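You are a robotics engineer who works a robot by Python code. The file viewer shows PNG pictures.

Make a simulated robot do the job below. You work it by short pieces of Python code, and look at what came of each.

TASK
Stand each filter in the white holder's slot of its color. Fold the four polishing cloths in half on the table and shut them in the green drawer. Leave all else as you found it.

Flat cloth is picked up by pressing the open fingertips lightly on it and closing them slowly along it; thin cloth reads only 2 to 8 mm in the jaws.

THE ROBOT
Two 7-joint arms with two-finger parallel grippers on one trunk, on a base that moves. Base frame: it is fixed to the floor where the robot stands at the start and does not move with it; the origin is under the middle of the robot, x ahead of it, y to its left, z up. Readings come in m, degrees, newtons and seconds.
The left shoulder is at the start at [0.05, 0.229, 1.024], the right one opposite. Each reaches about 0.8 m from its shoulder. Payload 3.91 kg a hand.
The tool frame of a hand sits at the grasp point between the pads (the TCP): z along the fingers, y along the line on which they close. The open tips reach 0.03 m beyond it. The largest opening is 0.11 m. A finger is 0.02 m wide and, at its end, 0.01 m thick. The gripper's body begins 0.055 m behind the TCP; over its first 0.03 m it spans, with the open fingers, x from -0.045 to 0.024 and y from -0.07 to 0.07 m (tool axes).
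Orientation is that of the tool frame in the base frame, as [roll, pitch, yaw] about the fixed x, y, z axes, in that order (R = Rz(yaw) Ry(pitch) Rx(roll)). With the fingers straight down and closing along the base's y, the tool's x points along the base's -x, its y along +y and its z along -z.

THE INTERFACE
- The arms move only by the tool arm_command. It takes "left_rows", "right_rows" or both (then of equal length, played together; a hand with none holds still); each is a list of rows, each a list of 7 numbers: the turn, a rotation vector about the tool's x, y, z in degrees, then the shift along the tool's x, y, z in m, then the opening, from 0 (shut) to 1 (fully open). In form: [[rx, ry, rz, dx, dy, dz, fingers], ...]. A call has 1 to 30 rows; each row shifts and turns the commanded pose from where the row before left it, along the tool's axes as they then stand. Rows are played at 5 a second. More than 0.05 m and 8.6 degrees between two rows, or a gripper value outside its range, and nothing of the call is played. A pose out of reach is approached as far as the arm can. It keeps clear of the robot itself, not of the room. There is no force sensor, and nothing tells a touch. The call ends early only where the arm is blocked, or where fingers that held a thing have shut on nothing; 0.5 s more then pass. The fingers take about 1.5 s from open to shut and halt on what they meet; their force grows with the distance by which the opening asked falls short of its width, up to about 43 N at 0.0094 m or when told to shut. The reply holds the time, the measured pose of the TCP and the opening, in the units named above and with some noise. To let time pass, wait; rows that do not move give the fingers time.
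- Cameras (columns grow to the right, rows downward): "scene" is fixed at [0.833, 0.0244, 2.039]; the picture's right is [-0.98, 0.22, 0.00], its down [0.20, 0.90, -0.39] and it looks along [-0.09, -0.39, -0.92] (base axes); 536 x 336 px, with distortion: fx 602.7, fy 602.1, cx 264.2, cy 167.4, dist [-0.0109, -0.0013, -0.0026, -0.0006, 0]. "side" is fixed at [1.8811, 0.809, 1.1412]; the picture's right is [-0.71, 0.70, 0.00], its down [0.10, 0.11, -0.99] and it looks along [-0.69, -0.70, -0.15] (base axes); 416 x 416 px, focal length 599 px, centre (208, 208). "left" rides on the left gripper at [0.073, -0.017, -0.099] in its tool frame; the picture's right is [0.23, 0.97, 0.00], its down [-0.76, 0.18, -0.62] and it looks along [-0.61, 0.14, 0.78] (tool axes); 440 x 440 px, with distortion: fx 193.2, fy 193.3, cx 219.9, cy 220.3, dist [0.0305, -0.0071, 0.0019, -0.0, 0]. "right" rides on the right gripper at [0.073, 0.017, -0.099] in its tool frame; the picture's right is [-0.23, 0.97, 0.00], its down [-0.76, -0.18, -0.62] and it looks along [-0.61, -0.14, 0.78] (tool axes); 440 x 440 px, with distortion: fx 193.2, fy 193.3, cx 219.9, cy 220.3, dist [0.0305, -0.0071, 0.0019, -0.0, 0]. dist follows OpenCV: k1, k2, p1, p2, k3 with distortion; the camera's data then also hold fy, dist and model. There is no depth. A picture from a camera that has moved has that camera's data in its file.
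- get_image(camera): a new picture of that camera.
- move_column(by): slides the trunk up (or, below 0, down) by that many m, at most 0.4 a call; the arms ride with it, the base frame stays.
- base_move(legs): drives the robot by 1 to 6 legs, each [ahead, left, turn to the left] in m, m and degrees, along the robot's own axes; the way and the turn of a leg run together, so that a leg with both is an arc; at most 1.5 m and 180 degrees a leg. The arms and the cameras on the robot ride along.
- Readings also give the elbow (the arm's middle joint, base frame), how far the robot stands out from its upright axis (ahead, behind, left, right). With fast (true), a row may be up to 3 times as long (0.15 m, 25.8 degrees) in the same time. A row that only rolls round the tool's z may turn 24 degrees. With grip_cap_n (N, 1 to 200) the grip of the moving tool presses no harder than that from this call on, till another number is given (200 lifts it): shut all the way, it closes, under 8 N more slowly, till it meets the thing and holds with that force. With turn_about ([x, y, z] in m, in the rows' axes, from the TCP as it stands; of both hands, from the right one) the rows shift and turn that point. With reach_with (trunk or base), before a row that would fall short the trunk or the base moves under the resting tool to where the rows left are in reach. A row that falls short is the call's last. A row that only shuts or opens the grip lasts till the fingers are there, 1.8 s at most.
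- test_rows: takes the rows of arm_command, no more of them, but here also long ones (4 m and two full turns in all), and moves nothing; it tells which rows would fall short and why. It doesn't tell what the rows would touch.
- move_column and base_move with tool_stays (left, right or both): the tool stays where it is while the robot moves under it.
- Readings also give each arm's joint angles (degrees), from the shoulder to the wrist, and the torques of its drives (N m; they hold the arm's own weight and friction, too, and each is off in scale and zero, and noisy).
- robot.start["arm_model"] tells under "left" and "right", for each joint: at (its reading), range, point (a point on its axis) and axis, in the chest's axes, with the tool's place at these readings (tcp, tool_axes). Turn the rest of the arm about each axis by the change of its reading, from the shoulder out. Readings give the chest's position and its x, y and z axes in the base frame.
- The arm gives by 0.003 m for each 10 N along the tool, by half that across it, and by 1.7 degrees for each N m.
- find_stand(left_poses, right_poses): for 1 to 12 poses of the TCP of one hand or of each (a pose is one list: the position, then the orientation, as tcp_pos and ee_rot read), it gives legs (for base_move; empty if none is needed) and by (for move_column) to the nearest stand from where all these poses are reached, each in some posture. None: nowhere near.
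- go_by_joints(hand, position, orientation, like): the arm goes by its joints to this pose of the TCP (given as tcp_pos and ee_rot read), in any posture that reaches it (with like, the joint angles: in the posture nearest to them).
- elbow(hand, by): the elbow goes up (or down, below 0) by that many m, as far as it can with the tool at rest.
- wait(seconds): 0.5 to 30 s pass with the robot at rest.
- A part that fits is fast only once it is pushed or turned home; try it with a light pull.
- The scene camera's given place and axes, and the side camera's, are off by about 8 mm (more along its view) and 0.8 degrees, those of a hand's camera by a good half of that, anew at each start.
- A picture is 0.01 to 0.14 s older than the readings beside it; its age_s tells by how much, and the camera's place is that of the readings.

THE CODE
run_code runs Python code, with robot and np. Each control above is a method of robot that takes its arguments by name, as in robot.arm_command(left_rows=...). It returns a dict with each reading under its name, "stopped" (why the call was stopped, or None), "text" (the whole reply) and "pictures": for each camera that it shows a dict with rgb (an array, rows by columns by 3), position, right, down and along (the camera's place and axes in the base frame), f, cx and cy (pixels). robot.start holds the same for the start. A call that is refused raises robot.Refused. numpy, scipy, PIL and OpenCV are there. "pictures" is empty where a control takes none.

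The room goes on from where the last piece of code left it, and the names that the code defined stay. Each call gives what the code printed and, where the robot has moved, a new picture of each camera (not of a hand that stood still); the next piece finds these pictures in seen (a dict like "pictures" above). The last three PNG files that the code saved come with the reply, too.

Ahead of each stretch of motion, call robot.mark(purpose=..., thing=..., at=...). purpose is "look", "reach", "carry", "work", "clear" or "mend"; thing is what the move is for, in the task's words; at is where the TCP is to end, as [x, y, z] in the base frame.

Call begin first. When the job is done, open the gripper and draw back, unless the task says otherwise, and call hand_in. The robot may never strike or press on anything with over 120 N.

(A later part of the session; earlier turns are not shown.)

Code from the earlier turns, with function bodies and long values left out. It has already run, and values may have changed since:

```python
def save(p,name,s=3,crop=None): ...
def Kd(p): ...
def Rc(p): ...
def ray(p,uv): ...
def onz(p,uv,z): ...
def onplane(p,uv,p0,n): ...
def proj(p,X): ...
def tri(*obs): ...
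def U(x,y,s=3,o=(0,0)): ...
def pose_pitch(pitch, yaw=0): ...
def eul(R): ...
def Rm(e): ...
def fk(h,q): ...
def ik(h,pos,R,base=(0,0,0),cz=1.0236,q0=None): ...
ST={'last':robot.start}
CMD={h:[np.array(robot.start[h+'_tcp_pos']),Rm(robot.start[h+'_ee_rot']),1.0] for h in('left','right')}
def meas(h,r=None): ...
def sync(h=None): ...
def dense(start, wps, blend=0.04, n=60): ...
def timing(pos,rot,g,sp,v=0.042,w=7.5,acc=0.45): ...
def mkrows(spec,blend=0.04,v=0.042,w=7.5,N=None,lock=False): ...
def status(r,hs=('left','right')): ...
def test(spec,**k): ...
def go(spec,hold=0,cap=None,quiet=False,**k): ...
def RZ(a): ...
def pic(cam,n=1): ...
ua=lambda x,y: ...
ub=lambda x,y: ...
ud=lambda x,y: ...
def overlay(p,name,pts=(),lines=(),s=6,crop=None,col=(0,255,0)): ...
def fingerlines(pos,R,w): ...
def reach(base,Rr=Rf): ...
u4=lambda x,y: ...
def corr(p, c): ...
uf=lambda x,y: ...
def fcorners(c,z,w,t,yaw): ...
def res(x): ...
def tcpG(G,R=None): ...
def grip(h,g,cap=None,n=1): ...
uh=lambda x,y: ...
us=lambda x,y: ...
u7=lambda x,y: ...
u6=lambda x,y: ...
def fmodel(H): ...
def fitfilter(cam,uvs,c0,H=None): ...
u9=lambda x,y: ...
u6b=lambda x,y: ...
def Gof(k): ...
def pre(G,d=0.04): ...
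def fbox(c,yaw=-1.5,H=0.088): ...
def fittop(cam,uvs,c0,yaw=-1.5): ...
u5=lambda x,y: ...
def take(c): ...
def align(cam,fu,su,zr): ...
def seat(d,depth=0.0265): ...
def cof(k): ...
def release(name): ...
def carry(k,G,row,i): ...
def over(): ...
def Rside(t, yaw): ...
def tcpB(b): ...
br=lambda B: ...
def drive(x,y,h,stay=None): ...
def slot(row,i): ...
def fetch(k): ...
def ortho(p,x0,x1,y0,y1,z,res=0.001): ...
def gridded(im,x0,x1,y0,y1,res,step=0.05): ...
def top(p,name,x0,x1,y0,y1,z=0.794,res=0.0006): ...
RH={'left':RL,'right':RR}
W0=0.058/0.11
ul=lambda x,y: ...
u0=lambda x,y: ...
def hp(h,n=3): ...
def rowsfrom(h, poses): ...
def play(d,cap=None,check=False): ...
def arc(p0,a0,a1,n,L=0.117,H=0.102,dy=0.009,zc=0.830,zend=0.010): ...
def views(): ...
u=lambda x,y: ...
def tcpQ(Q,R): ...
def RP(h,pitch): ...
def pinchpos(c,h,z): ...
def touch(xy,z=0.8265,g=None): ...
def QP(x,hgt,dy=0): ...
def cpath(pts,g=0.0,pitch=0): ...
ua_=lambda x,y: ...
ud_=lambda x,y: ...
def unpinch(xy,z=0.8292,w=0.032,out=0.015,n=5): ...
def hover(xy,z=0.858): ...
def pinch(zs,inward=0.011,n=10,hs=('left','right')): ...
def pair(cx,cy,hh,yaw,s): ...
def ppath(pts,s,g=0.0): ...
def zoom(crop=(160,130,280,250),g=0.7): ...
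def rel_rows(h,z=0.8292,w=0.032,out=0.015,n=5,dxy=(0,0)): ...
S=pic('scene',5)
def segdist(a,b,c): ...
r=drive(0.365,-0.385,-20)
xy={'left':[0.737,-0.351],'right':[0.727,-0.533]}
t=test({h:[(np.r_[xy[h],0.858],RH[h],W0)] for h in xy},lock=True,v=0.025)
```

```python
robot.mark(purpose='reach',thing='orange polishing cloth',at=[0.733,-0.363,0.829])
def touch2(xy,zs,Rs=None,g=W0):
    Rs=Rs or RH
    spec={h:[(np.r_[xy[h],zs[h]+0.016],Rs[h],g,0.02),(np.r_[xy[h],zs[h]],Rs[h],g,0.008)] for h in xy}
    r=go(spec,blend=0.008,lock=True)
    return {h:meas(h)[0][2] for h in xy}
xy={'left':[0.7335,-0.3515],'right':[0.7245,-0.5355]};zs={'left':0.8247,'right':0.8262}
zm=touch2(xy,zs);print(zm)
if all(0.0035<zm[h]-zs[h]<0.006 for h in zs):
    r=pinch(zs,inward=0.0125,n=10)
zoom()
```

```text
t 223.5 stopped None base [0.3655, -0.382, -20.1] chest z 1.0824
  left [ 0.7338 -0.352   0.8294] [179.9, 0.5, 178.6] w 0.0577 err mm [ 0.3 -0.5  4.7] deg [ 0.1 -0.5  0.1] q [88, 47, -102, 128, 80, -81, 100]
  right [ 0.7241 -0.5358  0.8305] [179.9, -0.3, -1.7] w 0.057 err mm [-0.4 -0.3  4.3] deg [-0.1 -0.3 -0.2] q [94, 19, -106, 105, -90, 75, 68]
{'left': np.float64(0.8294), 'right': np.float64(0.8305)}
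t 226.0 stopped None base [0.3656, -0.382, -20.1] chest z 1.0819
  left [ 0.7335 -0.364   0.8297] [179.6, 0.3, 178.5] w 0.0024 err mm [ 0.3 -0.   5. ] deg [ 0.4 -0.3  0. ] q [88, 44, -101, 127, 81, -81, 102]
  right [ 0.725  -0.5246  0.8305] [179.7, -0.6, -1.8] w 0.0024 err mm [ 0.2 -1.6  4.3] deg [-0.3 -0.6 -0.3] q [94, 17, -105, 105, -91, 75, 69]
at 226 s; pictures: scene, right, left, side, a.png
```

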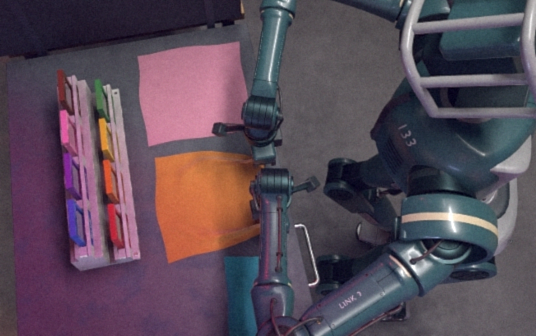

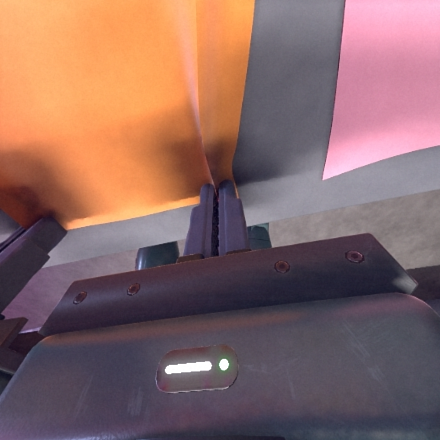

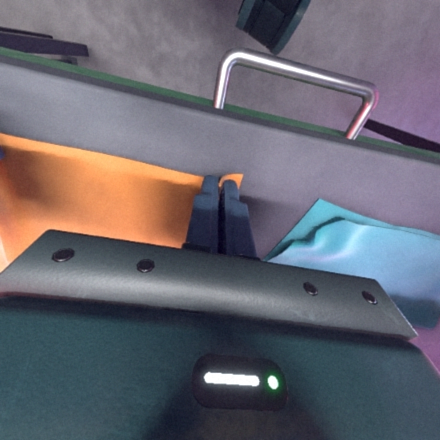

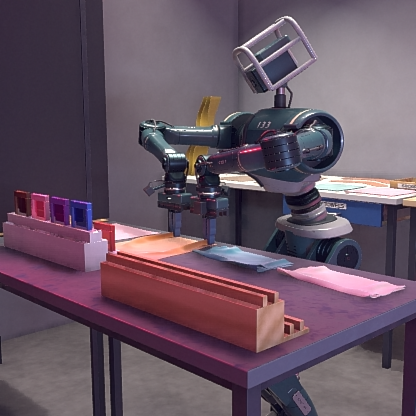

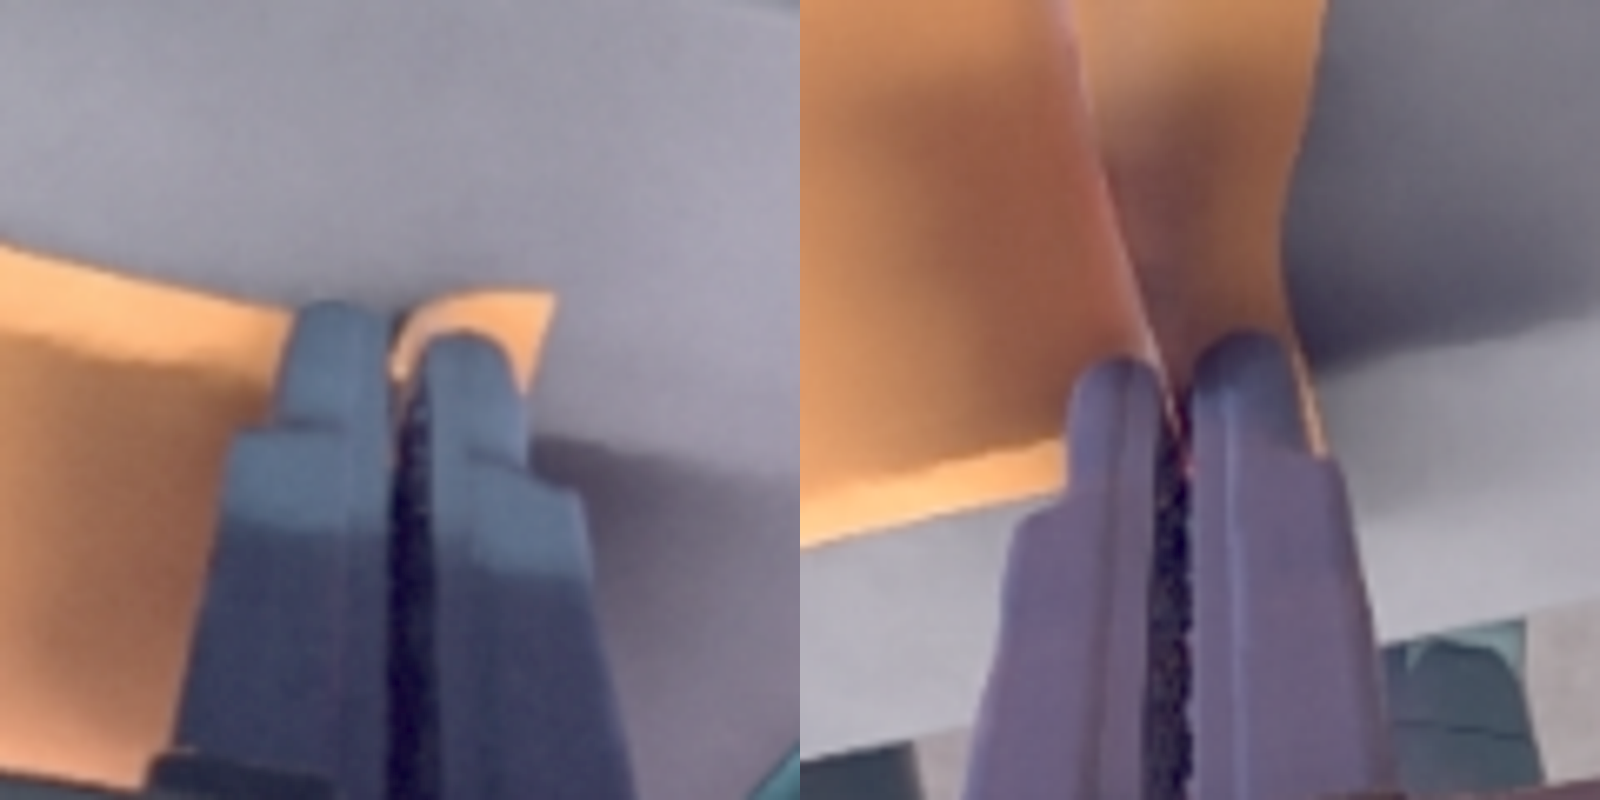

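```python
robot.mark(purpose='work',thing='orange polishing cloth',at=[0.826,-0.365,0.915])
SP=0.157;cy=-0.4435
sp=ppath([(0.729,cy,0.003,-3,0.006),(0.737,cy,0.035,-2.5,0.015),(0.757,cy,0.14,-1.5),(0.697,cy,0.245,-1.5),(0.687,cy,0.208,-1.5,0.02),(0.745,cy,0.165,-1.5,0.022),(0.820,cy,0.085,-1.5,0.022)],SP)
t=test(sp,v=0.028,lock=True);print(t['text'][:200])
if 'every row is in reach' in t['text']:
    r=go(sp,v=0.028,lock=True);print(r['right_elbow'])
    L,R_=views()
    top(L,'b.png',0.68,0.90,-0.56,-0.26,z=0.7995,res=0.0004);top(R_,'c.png',0.68,0.90,-0.63,-0.30,z=0.7995,res=0.0004)
```

```text
23 rows: every row is in reach
every row is in reach
t 231.7 stopped None base [0.3656, -0.382, -20.1] chest z 1.0814
  left [ 0.822  -0.3659  0.9154] [-179.8, 0.1, 178.4] w 0.0024 err mm [-0.1 -0.9  0.4] deg [-0.2 -0.1 -0.1] q [97, 45, -94, 111, 95, -89, 84]
  right [ 0.8176 -0.5217  0.916 ] [-180.0, -0.1, -1.6] w 0.0024 err mm [-0.3  0.3  1. ] deg [-0.  -0.1 -0.1] q [99, 8, -98, 80, -80, 85, 53]
[0.6141, -0.742, 1.1291]
at 232 s; pictures: scene, right, left, side, a.png, b.png, c.png
```

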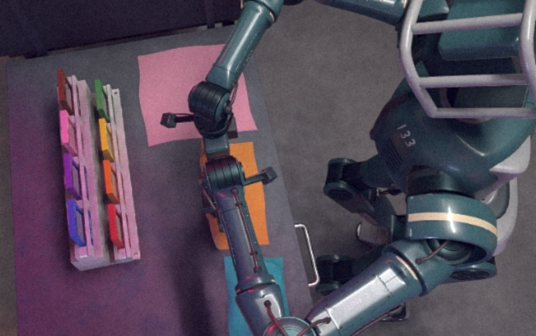

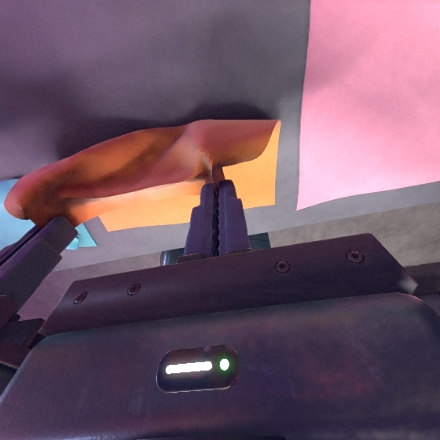

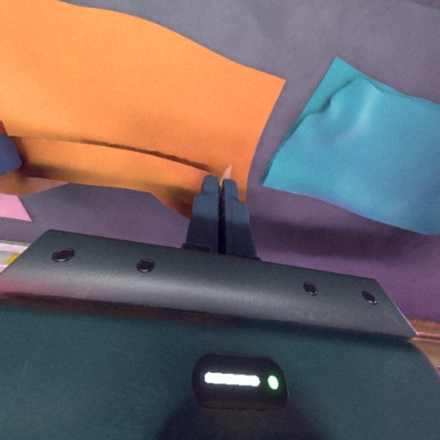

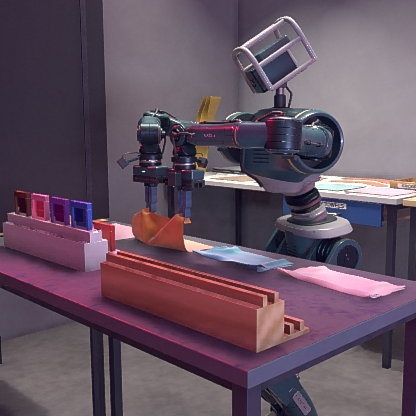

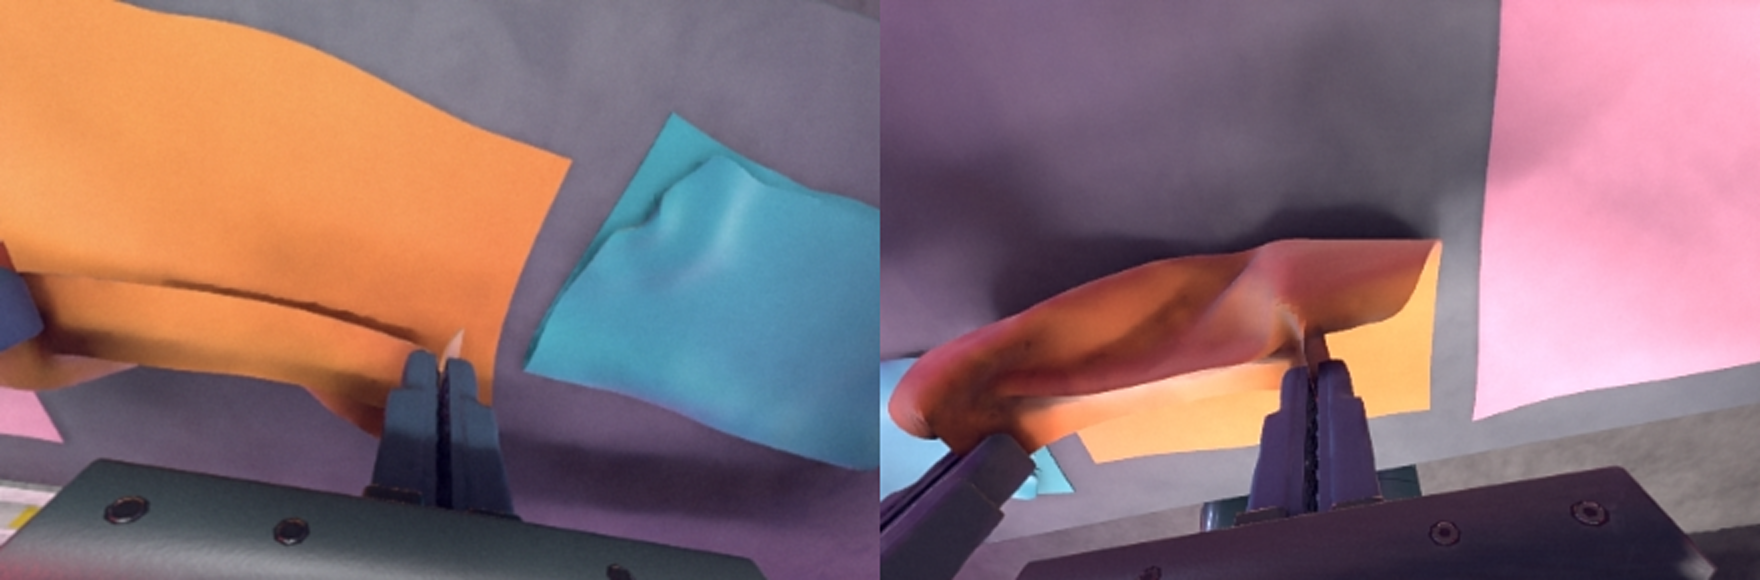

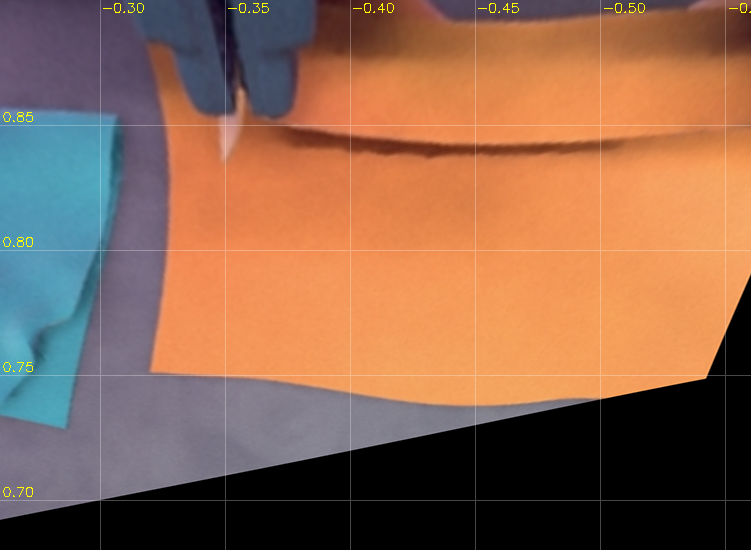

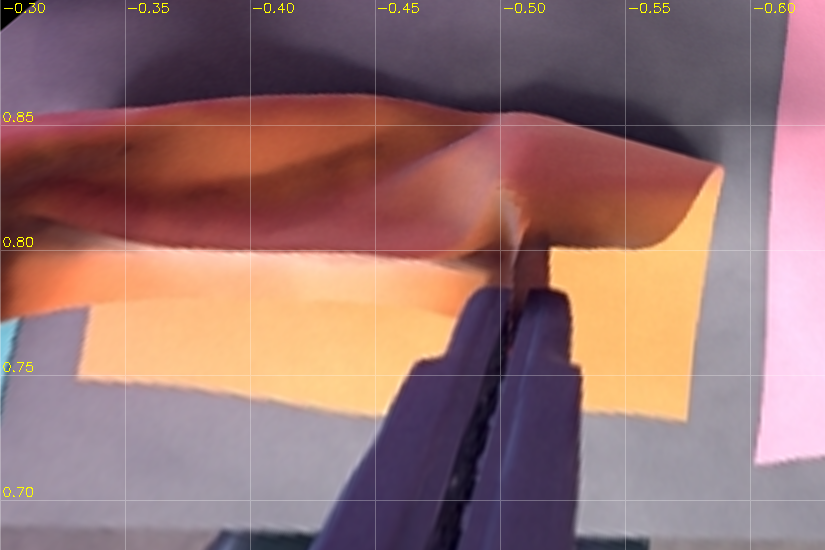

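```python
robot.mark(purpose='work',thing='orange polishing cloth',at=[0.757,-0.37,0.835])
sp=ppath([(0.814,-0.448,0.052,-4),(0.783,-0.449,0.028,-5),(0.752,-0.450,0.021,-5,0.012),(0.751,-0.4495,0.019,-5,0.004)],0.1575)
P=pair(0.7505,-0.4468,0.006,-5,0.1525)
for h in sp: sp[h].append((P[h][0],P[h][1],0.0,0.005))
t=test(sp,v=0.016,lock=True,blend=0.004);print(t['text'][:200])
if 'every row is in reach' in t['text']:
    r=go(sp,v=0.016,lock=True,blend=0.004)
    zoom(g=0.6)
    top(hp('left'),'b.png',0.68,0.88,-0.52,-0.28,z=0.7995,res=0.0003);top(hp('right'),'c.png',0.68,0.88,-0.62,-0.38,z=0.7995,res=0.0003)
```

```text
13 rows: every row is in reach
every row is in reach
t 234.6 stopped None base [0.3656, -0.382, -20.1] chest z 1.0824
  left [ 0.7574 -0.372   0.8393] [-179.9, 0.0, 174.9] w 0.0024 err mm [ 0.3 -1.2  3.3] deg [-0.1  0.  -0.1] q [89, 44, -100, 122, 84, -81, 93]
  right [ 0.7438 -0.5225  0.8368] [-180.0, 0.1, -5.0] w 0.0024 err mm [-0.1  0.3  0.8] deg [ 0.   0.1 -0. ] q [94, 15, -104, 100, -88, 76, 69]
at 235 s; pictures: scene, right, left, side, a.png, b.png, c.png
```

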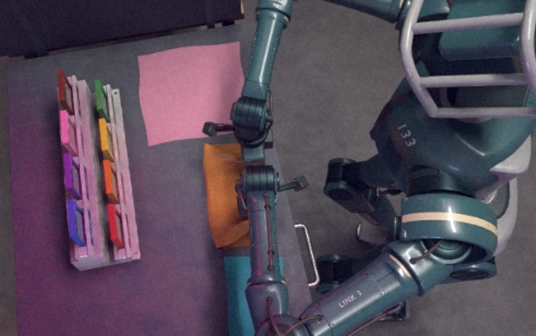

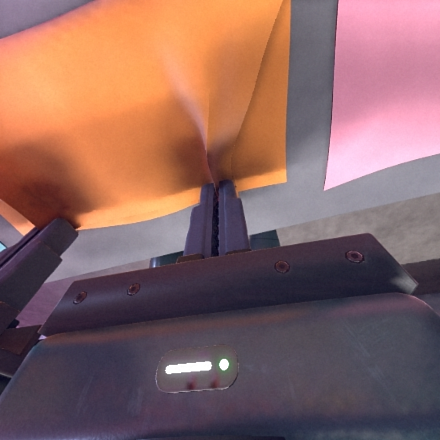

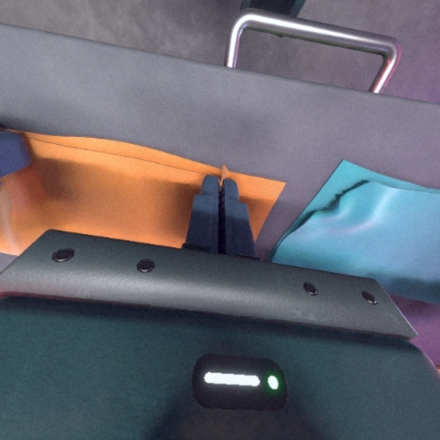

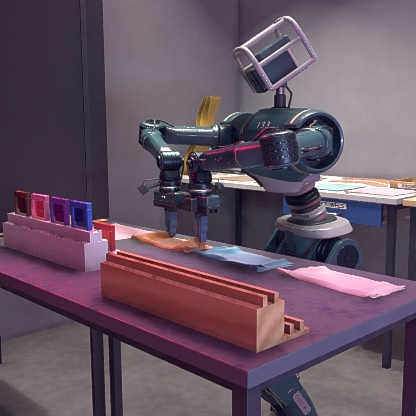

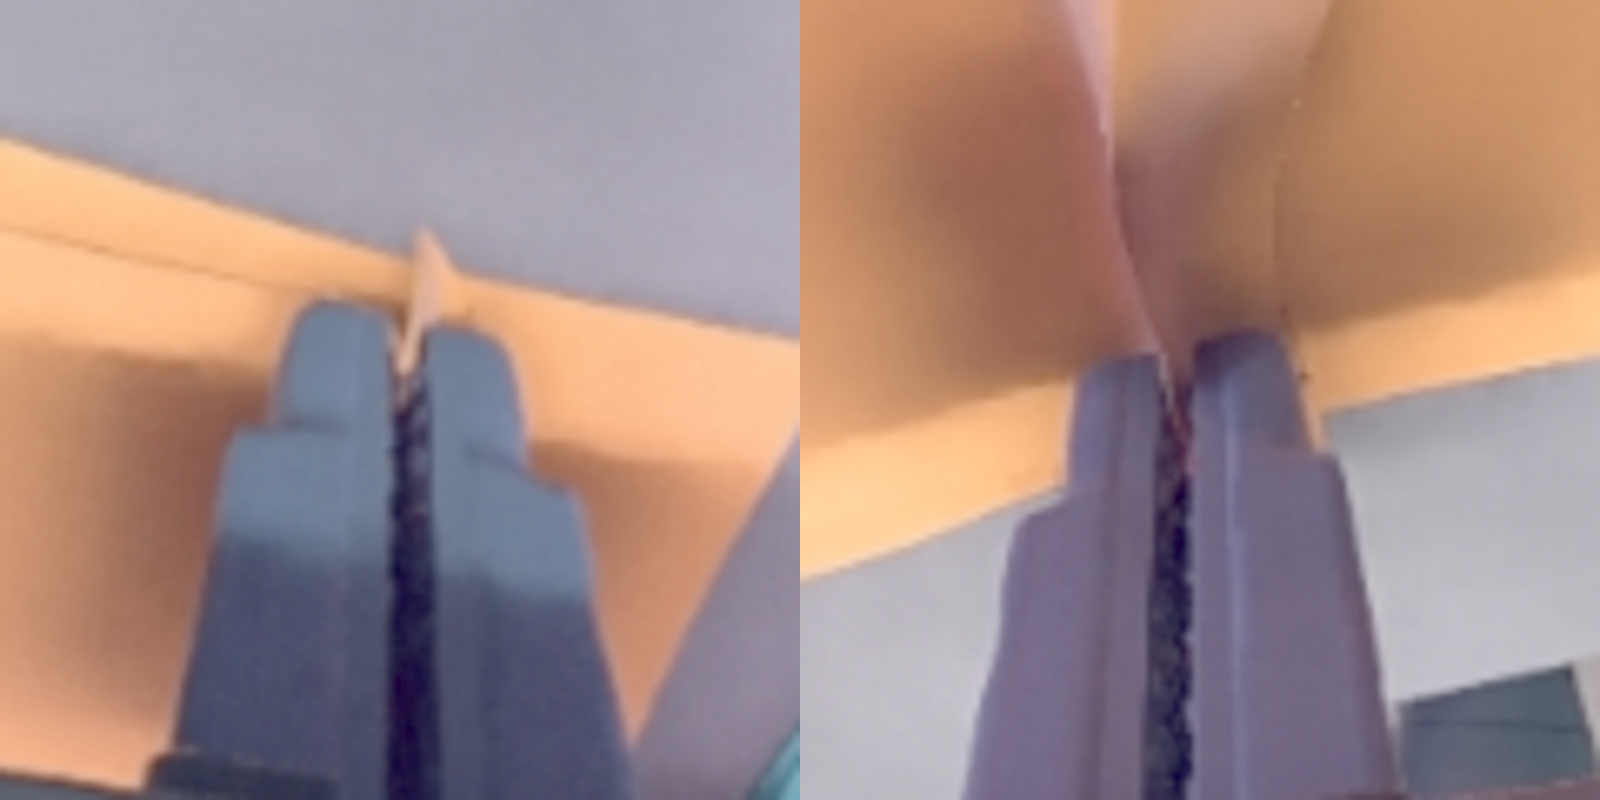

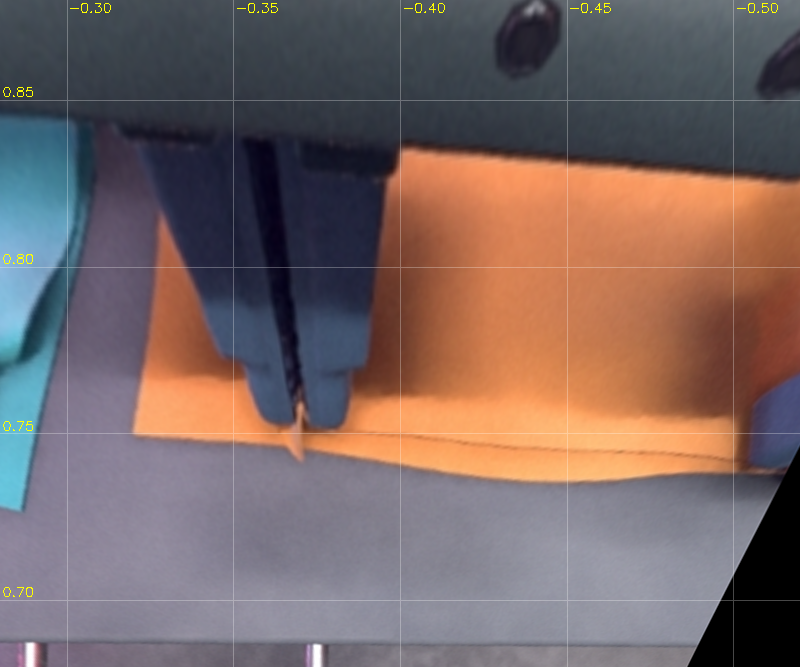

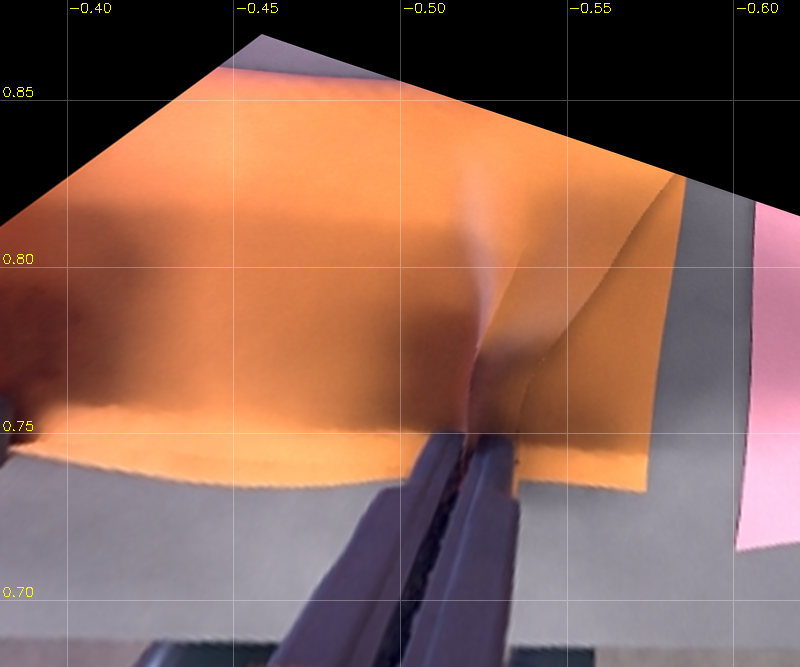

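```python
pr=rel_rows('right',z=0.8302,w=0.036,out=0.019,n=6,dxy=(-0.002,-0.001))
p,R,g=CMD['left'];u=R[:,1]*np.sign(R[1,1])
pl=[]
for i in range(len(pr)):
    f=np.clip((i-5)/6,0,1);pl.append((p-u*0.010*f+np.array([-0.002,0,0.001*np.sin(np.pi*f)-0.001*f*f])*np.array([f,1,1]),R,0.0))
r=play({'left':pl,'right':pr},check=True)
zoom(g=0.6)
top(hp('left'),'b.png',0.68,0.88,-0.52,-0.28,z=0.7995,res=0.0003);top(hp('right'),'c.png',0.68,0.88,-0.62,-0.38,z=0.7995,res=0.0003)
```

```text
t 237.6 stopped None base [0.3656, -0.382, -20.1] chest z 1.0821
  left [ 0.7543 -0.3816  0.8356] [180.0, 0.0, 174.9] w 0.0024 err mm [ 0.  -0.8  0.6] deg [ 0.  -0.  -0.1] q [89, 42, -100, 121, 84, -81, 95]
  right [ 0.7397 -0.5429  0.8815] [-179.9, -0.2, -5.0] w 0.036 err mm [-0.5 -0.2  1.3] deg [ 0.1 -0.2  0. ] q [99, 20, -102, 103, -84, 79, 67]
at 238 s; pictures: scene, right, left, side, a.png, b.png, c.png
```

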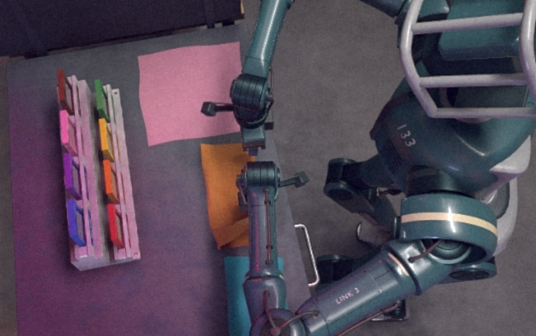

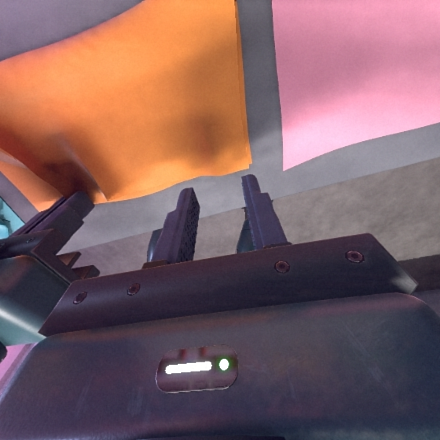

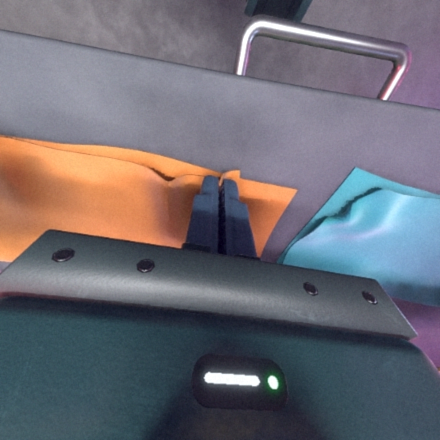

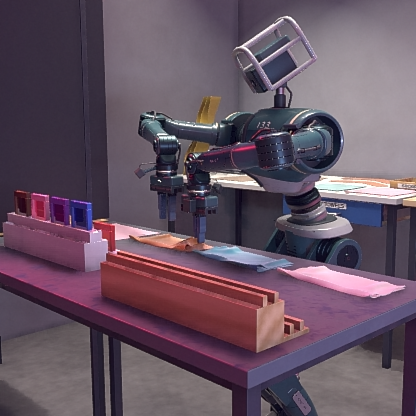

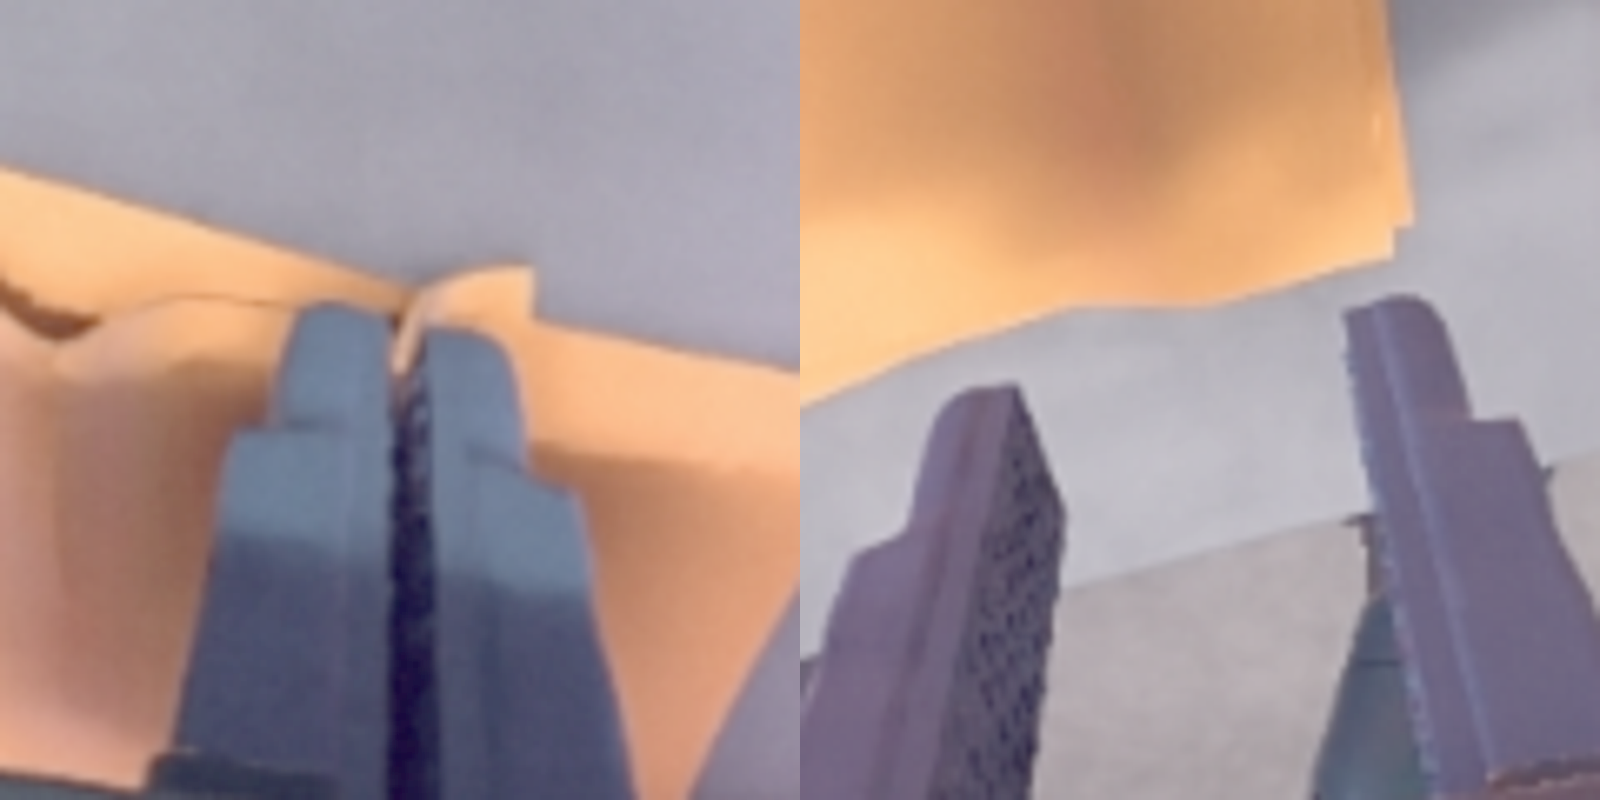

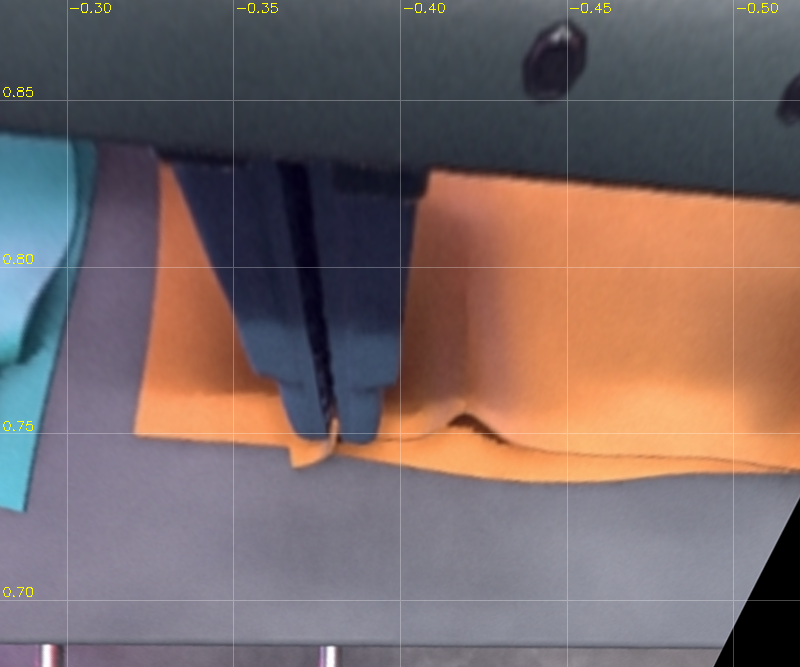

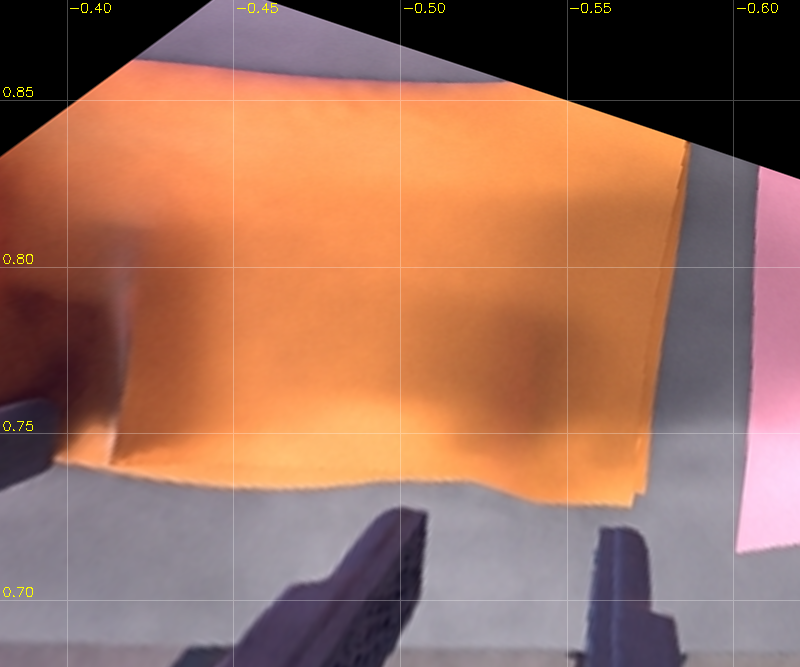

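```python
p,R,g=CMD['left']
ps=[(p+u*0.0055+[0.0005,0,0.001],R,0.0),(p+u*0.011+[0.001,0,0.001],R,0.0)]
keep=CMD['left'];CMD['left']=list(ps[-1]);ps2=rel_rows('left',z=0.8292,w=0.036,out=0.019,n=6);CMD['left']=keep
r=play({'left':ps+ps2},check=True)
top(hp('left'),'b.png',0.68,0.90,-0.56,-0.26,z=0.7995,res=0.0003)
```

```text
t 241.0 stopped None base [0.3656, -0.382, -20.1] chest z 1.0822
  left [ 0.7583 -0.3514  0.8802] [-179.8, 0.2, 174.9] w 0.036 err mm [ 0.4 -0.5  1. ] deg [-0.2 -0.2 -0.1] q [94, 49, -97, 125, 90, -85, 91]
at 241 s; pictures: scene, left, side, b.png
```

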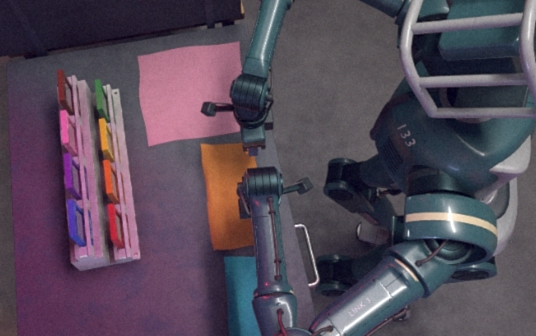

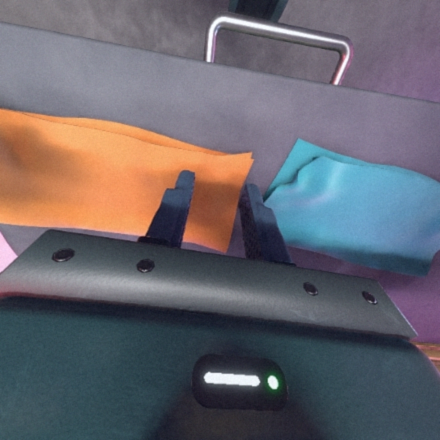

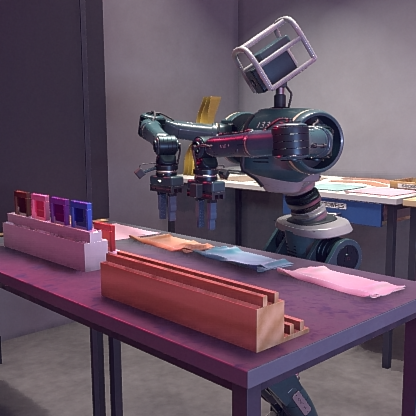

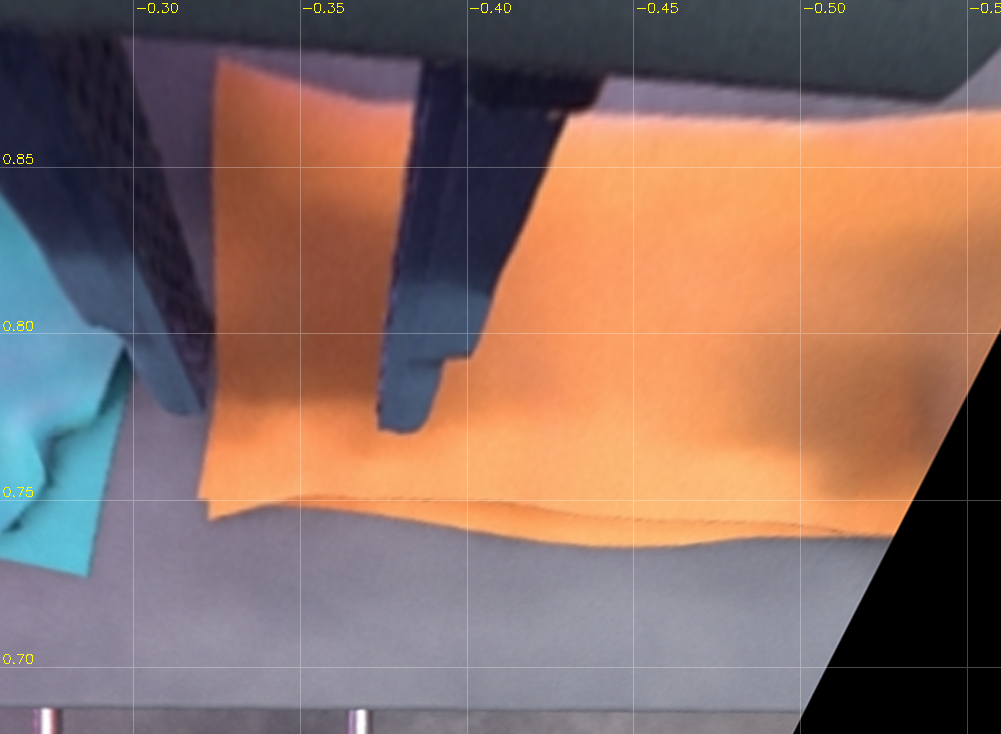

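```python
robot.mark(purpose='reach',thing='right pink polishing cloth',at=[0.731,-0.631,0.858])
xy={'left':[0.732,-0.629],'right':[0.720,-0.802]}
sp={h:[(np.r_[xy[h],0.875]+[0,0.05,0],RH[h],W0),(np.r_[xy[h],0.858],RH[h],W0,0.018)] for h in xy}
t=test(sp,lock=True,v=0.04);print(t['text'][:200])
if 'every row is in reach' in t['text']:
    r=go(sp,lock=True,v=0.04,hold=1);print(r['right_elbow'])
    a=hp('left');b=hp('right')
    top(a,'b.png',0.66,0.82,-0.78,-0.53,z=0.7995,res=0.00025);top(b,'c.png',0.66,0.82,-0.95,-0.70,z=0.7995,res=0.00025)
```

```text
11 rows: every row is in reach
every row is in reach
t 243.9 stopped None base [0.3656, -0.382, -20.1] chest z 1.0816
  left [ 0.7324 -0.6293  0.858 ] [179.9, -0.1, 178.7] w 0.0577 err mm [ 0.4 -0.3  0. ] deg [0.1 0.1 0.2] q [90, -5, -96, 75, 91, -84, 98]
  right [ 0.7194 -0.8025  0.8589] [180.0, 0.2, -1.6] w 0.0581 err mm [-0.6 -0.5  0.9] deg [ 0.   0.2 -0.1] q [98, 53, -106, 98, -87, 80, 26]
[0.442, -0.905, 1.1029]
at 244 s; pictures: scene, right, left, side, b.png, c.png
```

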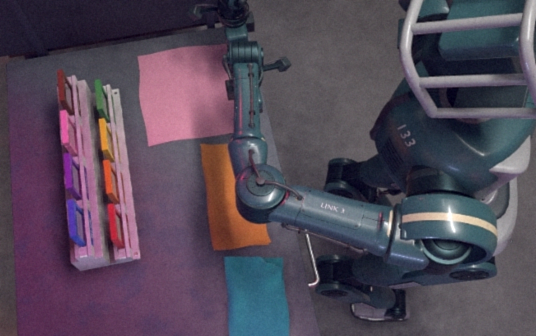

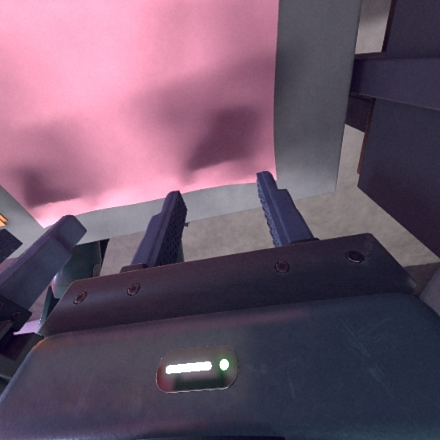

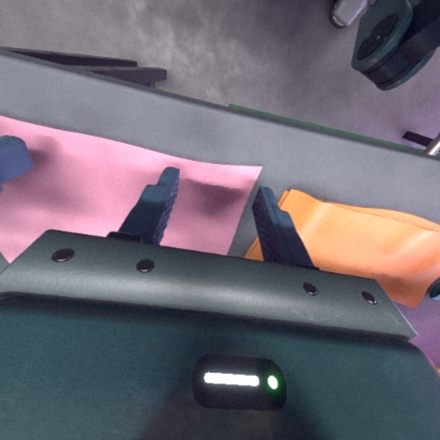

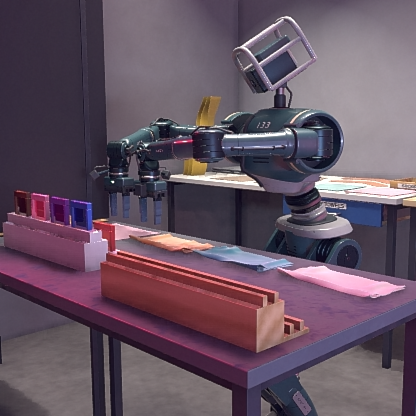

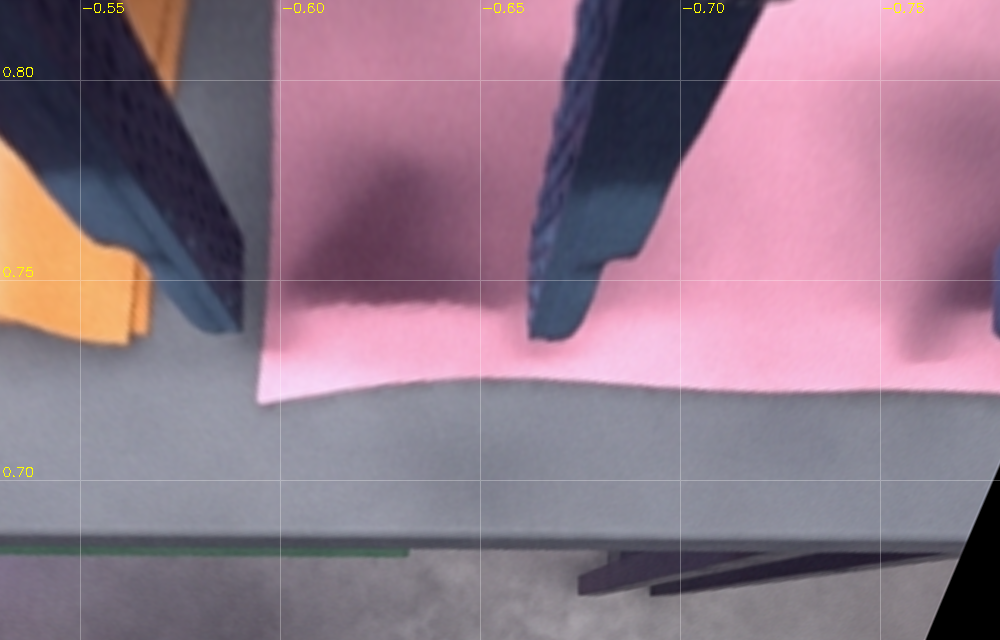

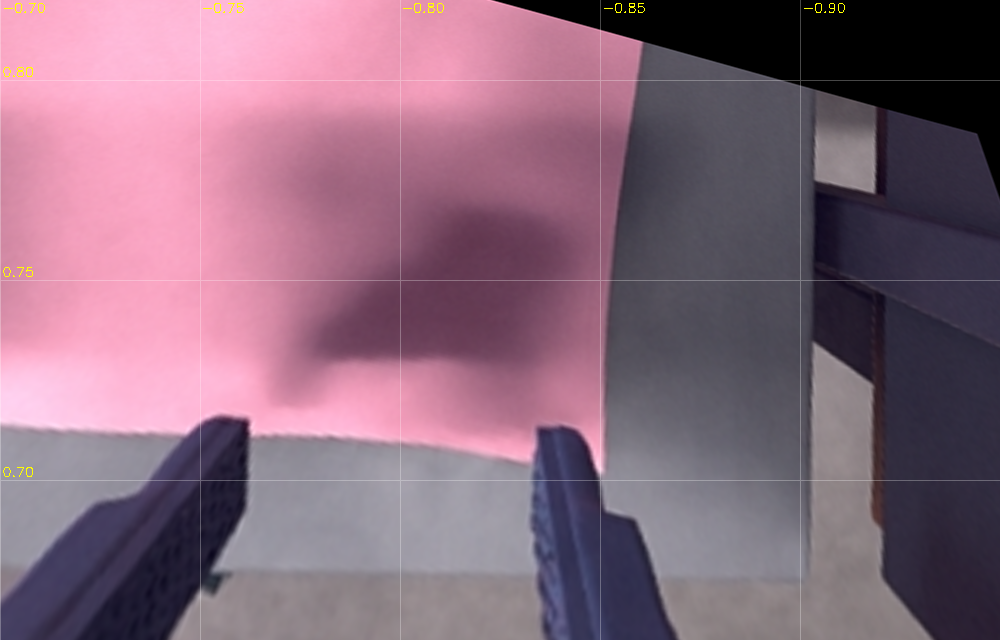

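```python
robot.mark(purpose='reach',thing='right pink polishing cloth',at=[0.732,-0.643,0.829])
xy={'left':[0.7325,-0.6305],'right':[0.7160,-0.8145]};zs={'left':0.8247,'right':0.8262}
zm=touch2(xy,zs);print(zm)
if all(0.0035<zm[h]-zs[h]<0.006 for h in zs):
    r=pinch(zs,inward=0.0125,n=10)
zoom()
```

```text
t 244.9 stopped None base [0.3656, -0.382, -20.1] chest z 1.082
  left [ 0.7322 -0.6316  0.8293] [-179.9, 0.2, 178.6] w 0.0577 err mm [-0.3 -1.1  4.6] deg [-0.1 -0.2  0.1] q [86, -6, -98, 73, 89, -82, 98]
  right [ 0.7154 -0.8146  0.8298] [179.9, 0.1, -1.6] w 0.0581 err mm [-0.6 -0.1  3.6] deg [-0.1  0.1 -0.1] q [94, 54, -107, 96, -89, 76, 24]
{'left': np.float64(0.8293), 'right': np.float64(0.8298)}
t 247.4 stopped None base [0.3656, -0.382, -20.1] chest z 1.0835
  left [ 0.7324 -0.6414  0.8295] [179.9, 0.4, 178.8] w 0.0024 err mm [0.2 1.6 4.8] deg [ 0.1 -0.4  0.3] q [86, -8, -98, 70, 88, -82, 97]
  right [ 0.716  -0.8038  0.8297] [179.8, -0.3, -1.7] w 0.0024 err mm [-0.3 -1.8  3.5] deg [-0.2 -0.3 -0.2] q [95, 53, -108, 98, -89, 75, 26]
at 248 s; pictures: scene, right, left, side, a.png
```

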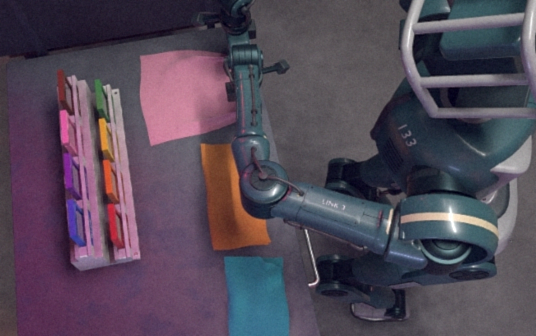

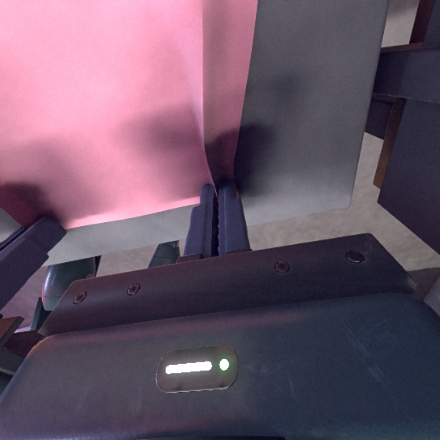

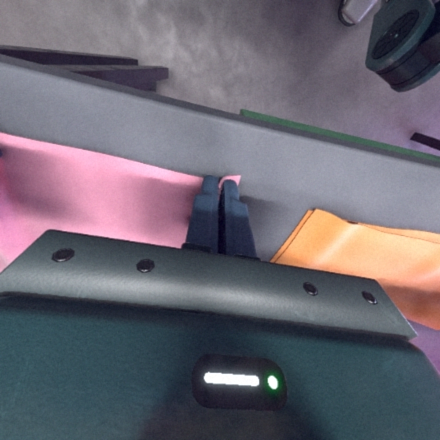

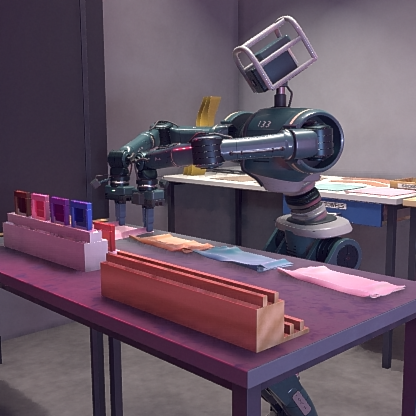

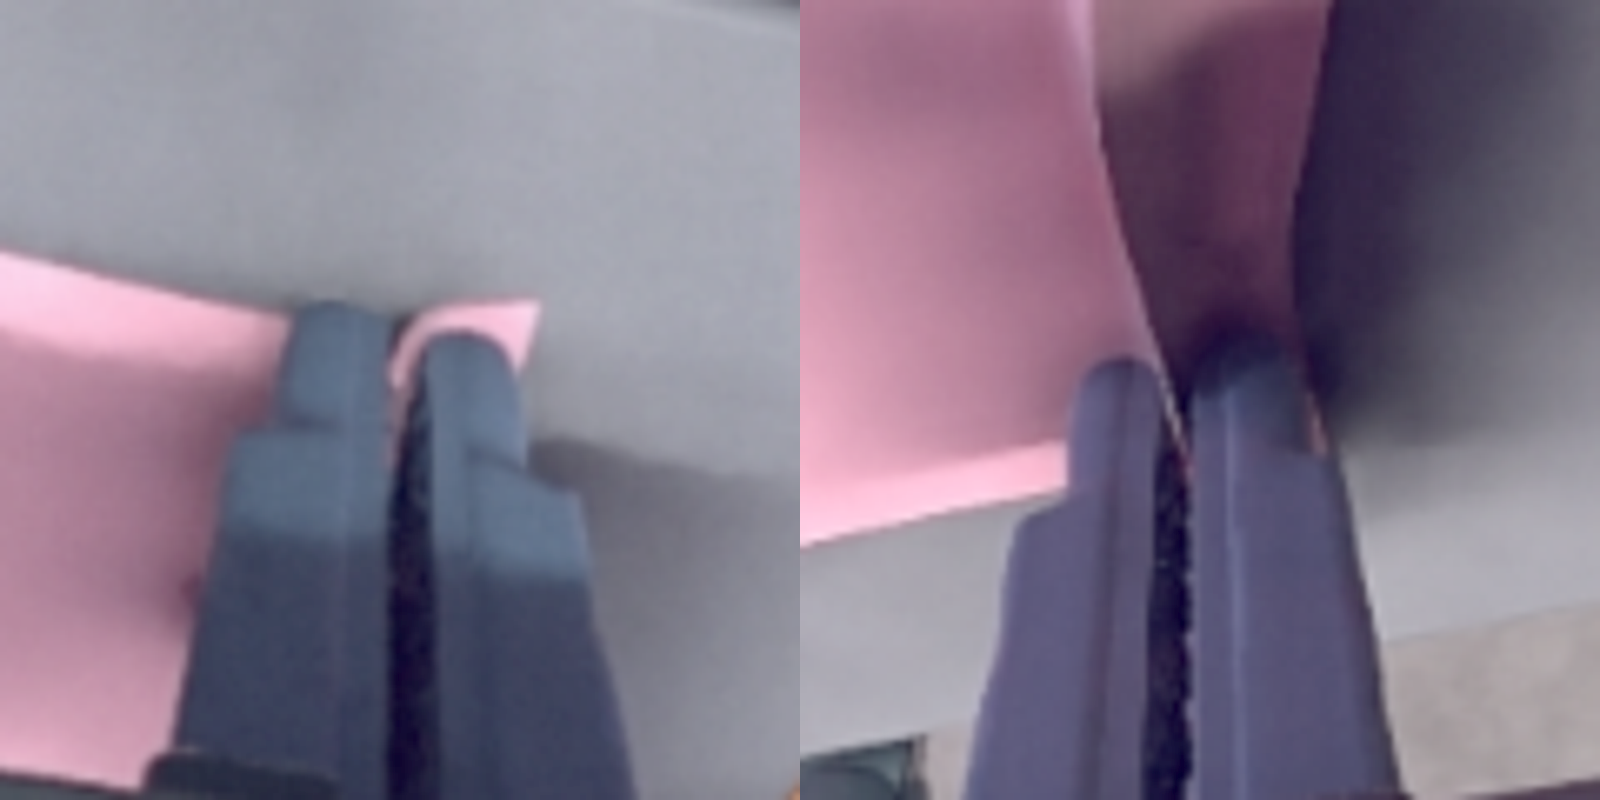

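```python
robot.mark(purpose='work',thing='right pink polishing cloth',at=[0.822,-0.636,0.915])
SP=0.160;cy=-0.716
sp=ppath([(0.7245,-0.7226,0.003,-4.5,0.006),(0.733,-0.721,0.035,-4,0.015),(0.753,-0.718,0.14,-3),(0.693,cy,0.245,-2.5),(0.683,cy,0.208,-2.5,0.02),(0.741,cy,0.165,-2.5,0.022),(0.816,cy,0.085,-2.5,0.022)],SP)
t=test(sp,v=0.028,lock=True);print(t['text'][:200])
if 'every row is in reach' in t['text']:
    r=go(sp,v=0.028,lock=True);print(r['right_elbow'])
    L,R_=views()
    top(L,'b.png',0.68,0.90,-0.84,-0.54,z=0.7995,res=0.0004);top(R_,'c.png',0.68,0.90,-0.91,-0.58,z=0.7995,res=0.0004)
```

```text
23 rows: every row is in reach
every row is in reach
t 252.6 stopped None base [0.3656, -0.382, -20.1] chest z 1.0828
  left [ 0.8196 -0.6358  0.915 ] [179.9, 0.2, 177.4] w 0.0024 err mm [0.1 0.3 0. ] deg [ 0.1 -0.2 -0.1] q [94, -7, -91, 55, 94, -90, 79]
  right [ 0.8121 -0.796   0.9154] [179.9, 0.1, -2.4] w 0.0024 err mm [-0.4 -0.1  0.4] deg [-0.1  0.1  0.1] q [100, 36, -102, 74, -81, 86, 19]
[0.5191, -0.8609, 1.1222]
at 253 s; pictures: scene, right, left, side, a.png, b.png, c.png
```

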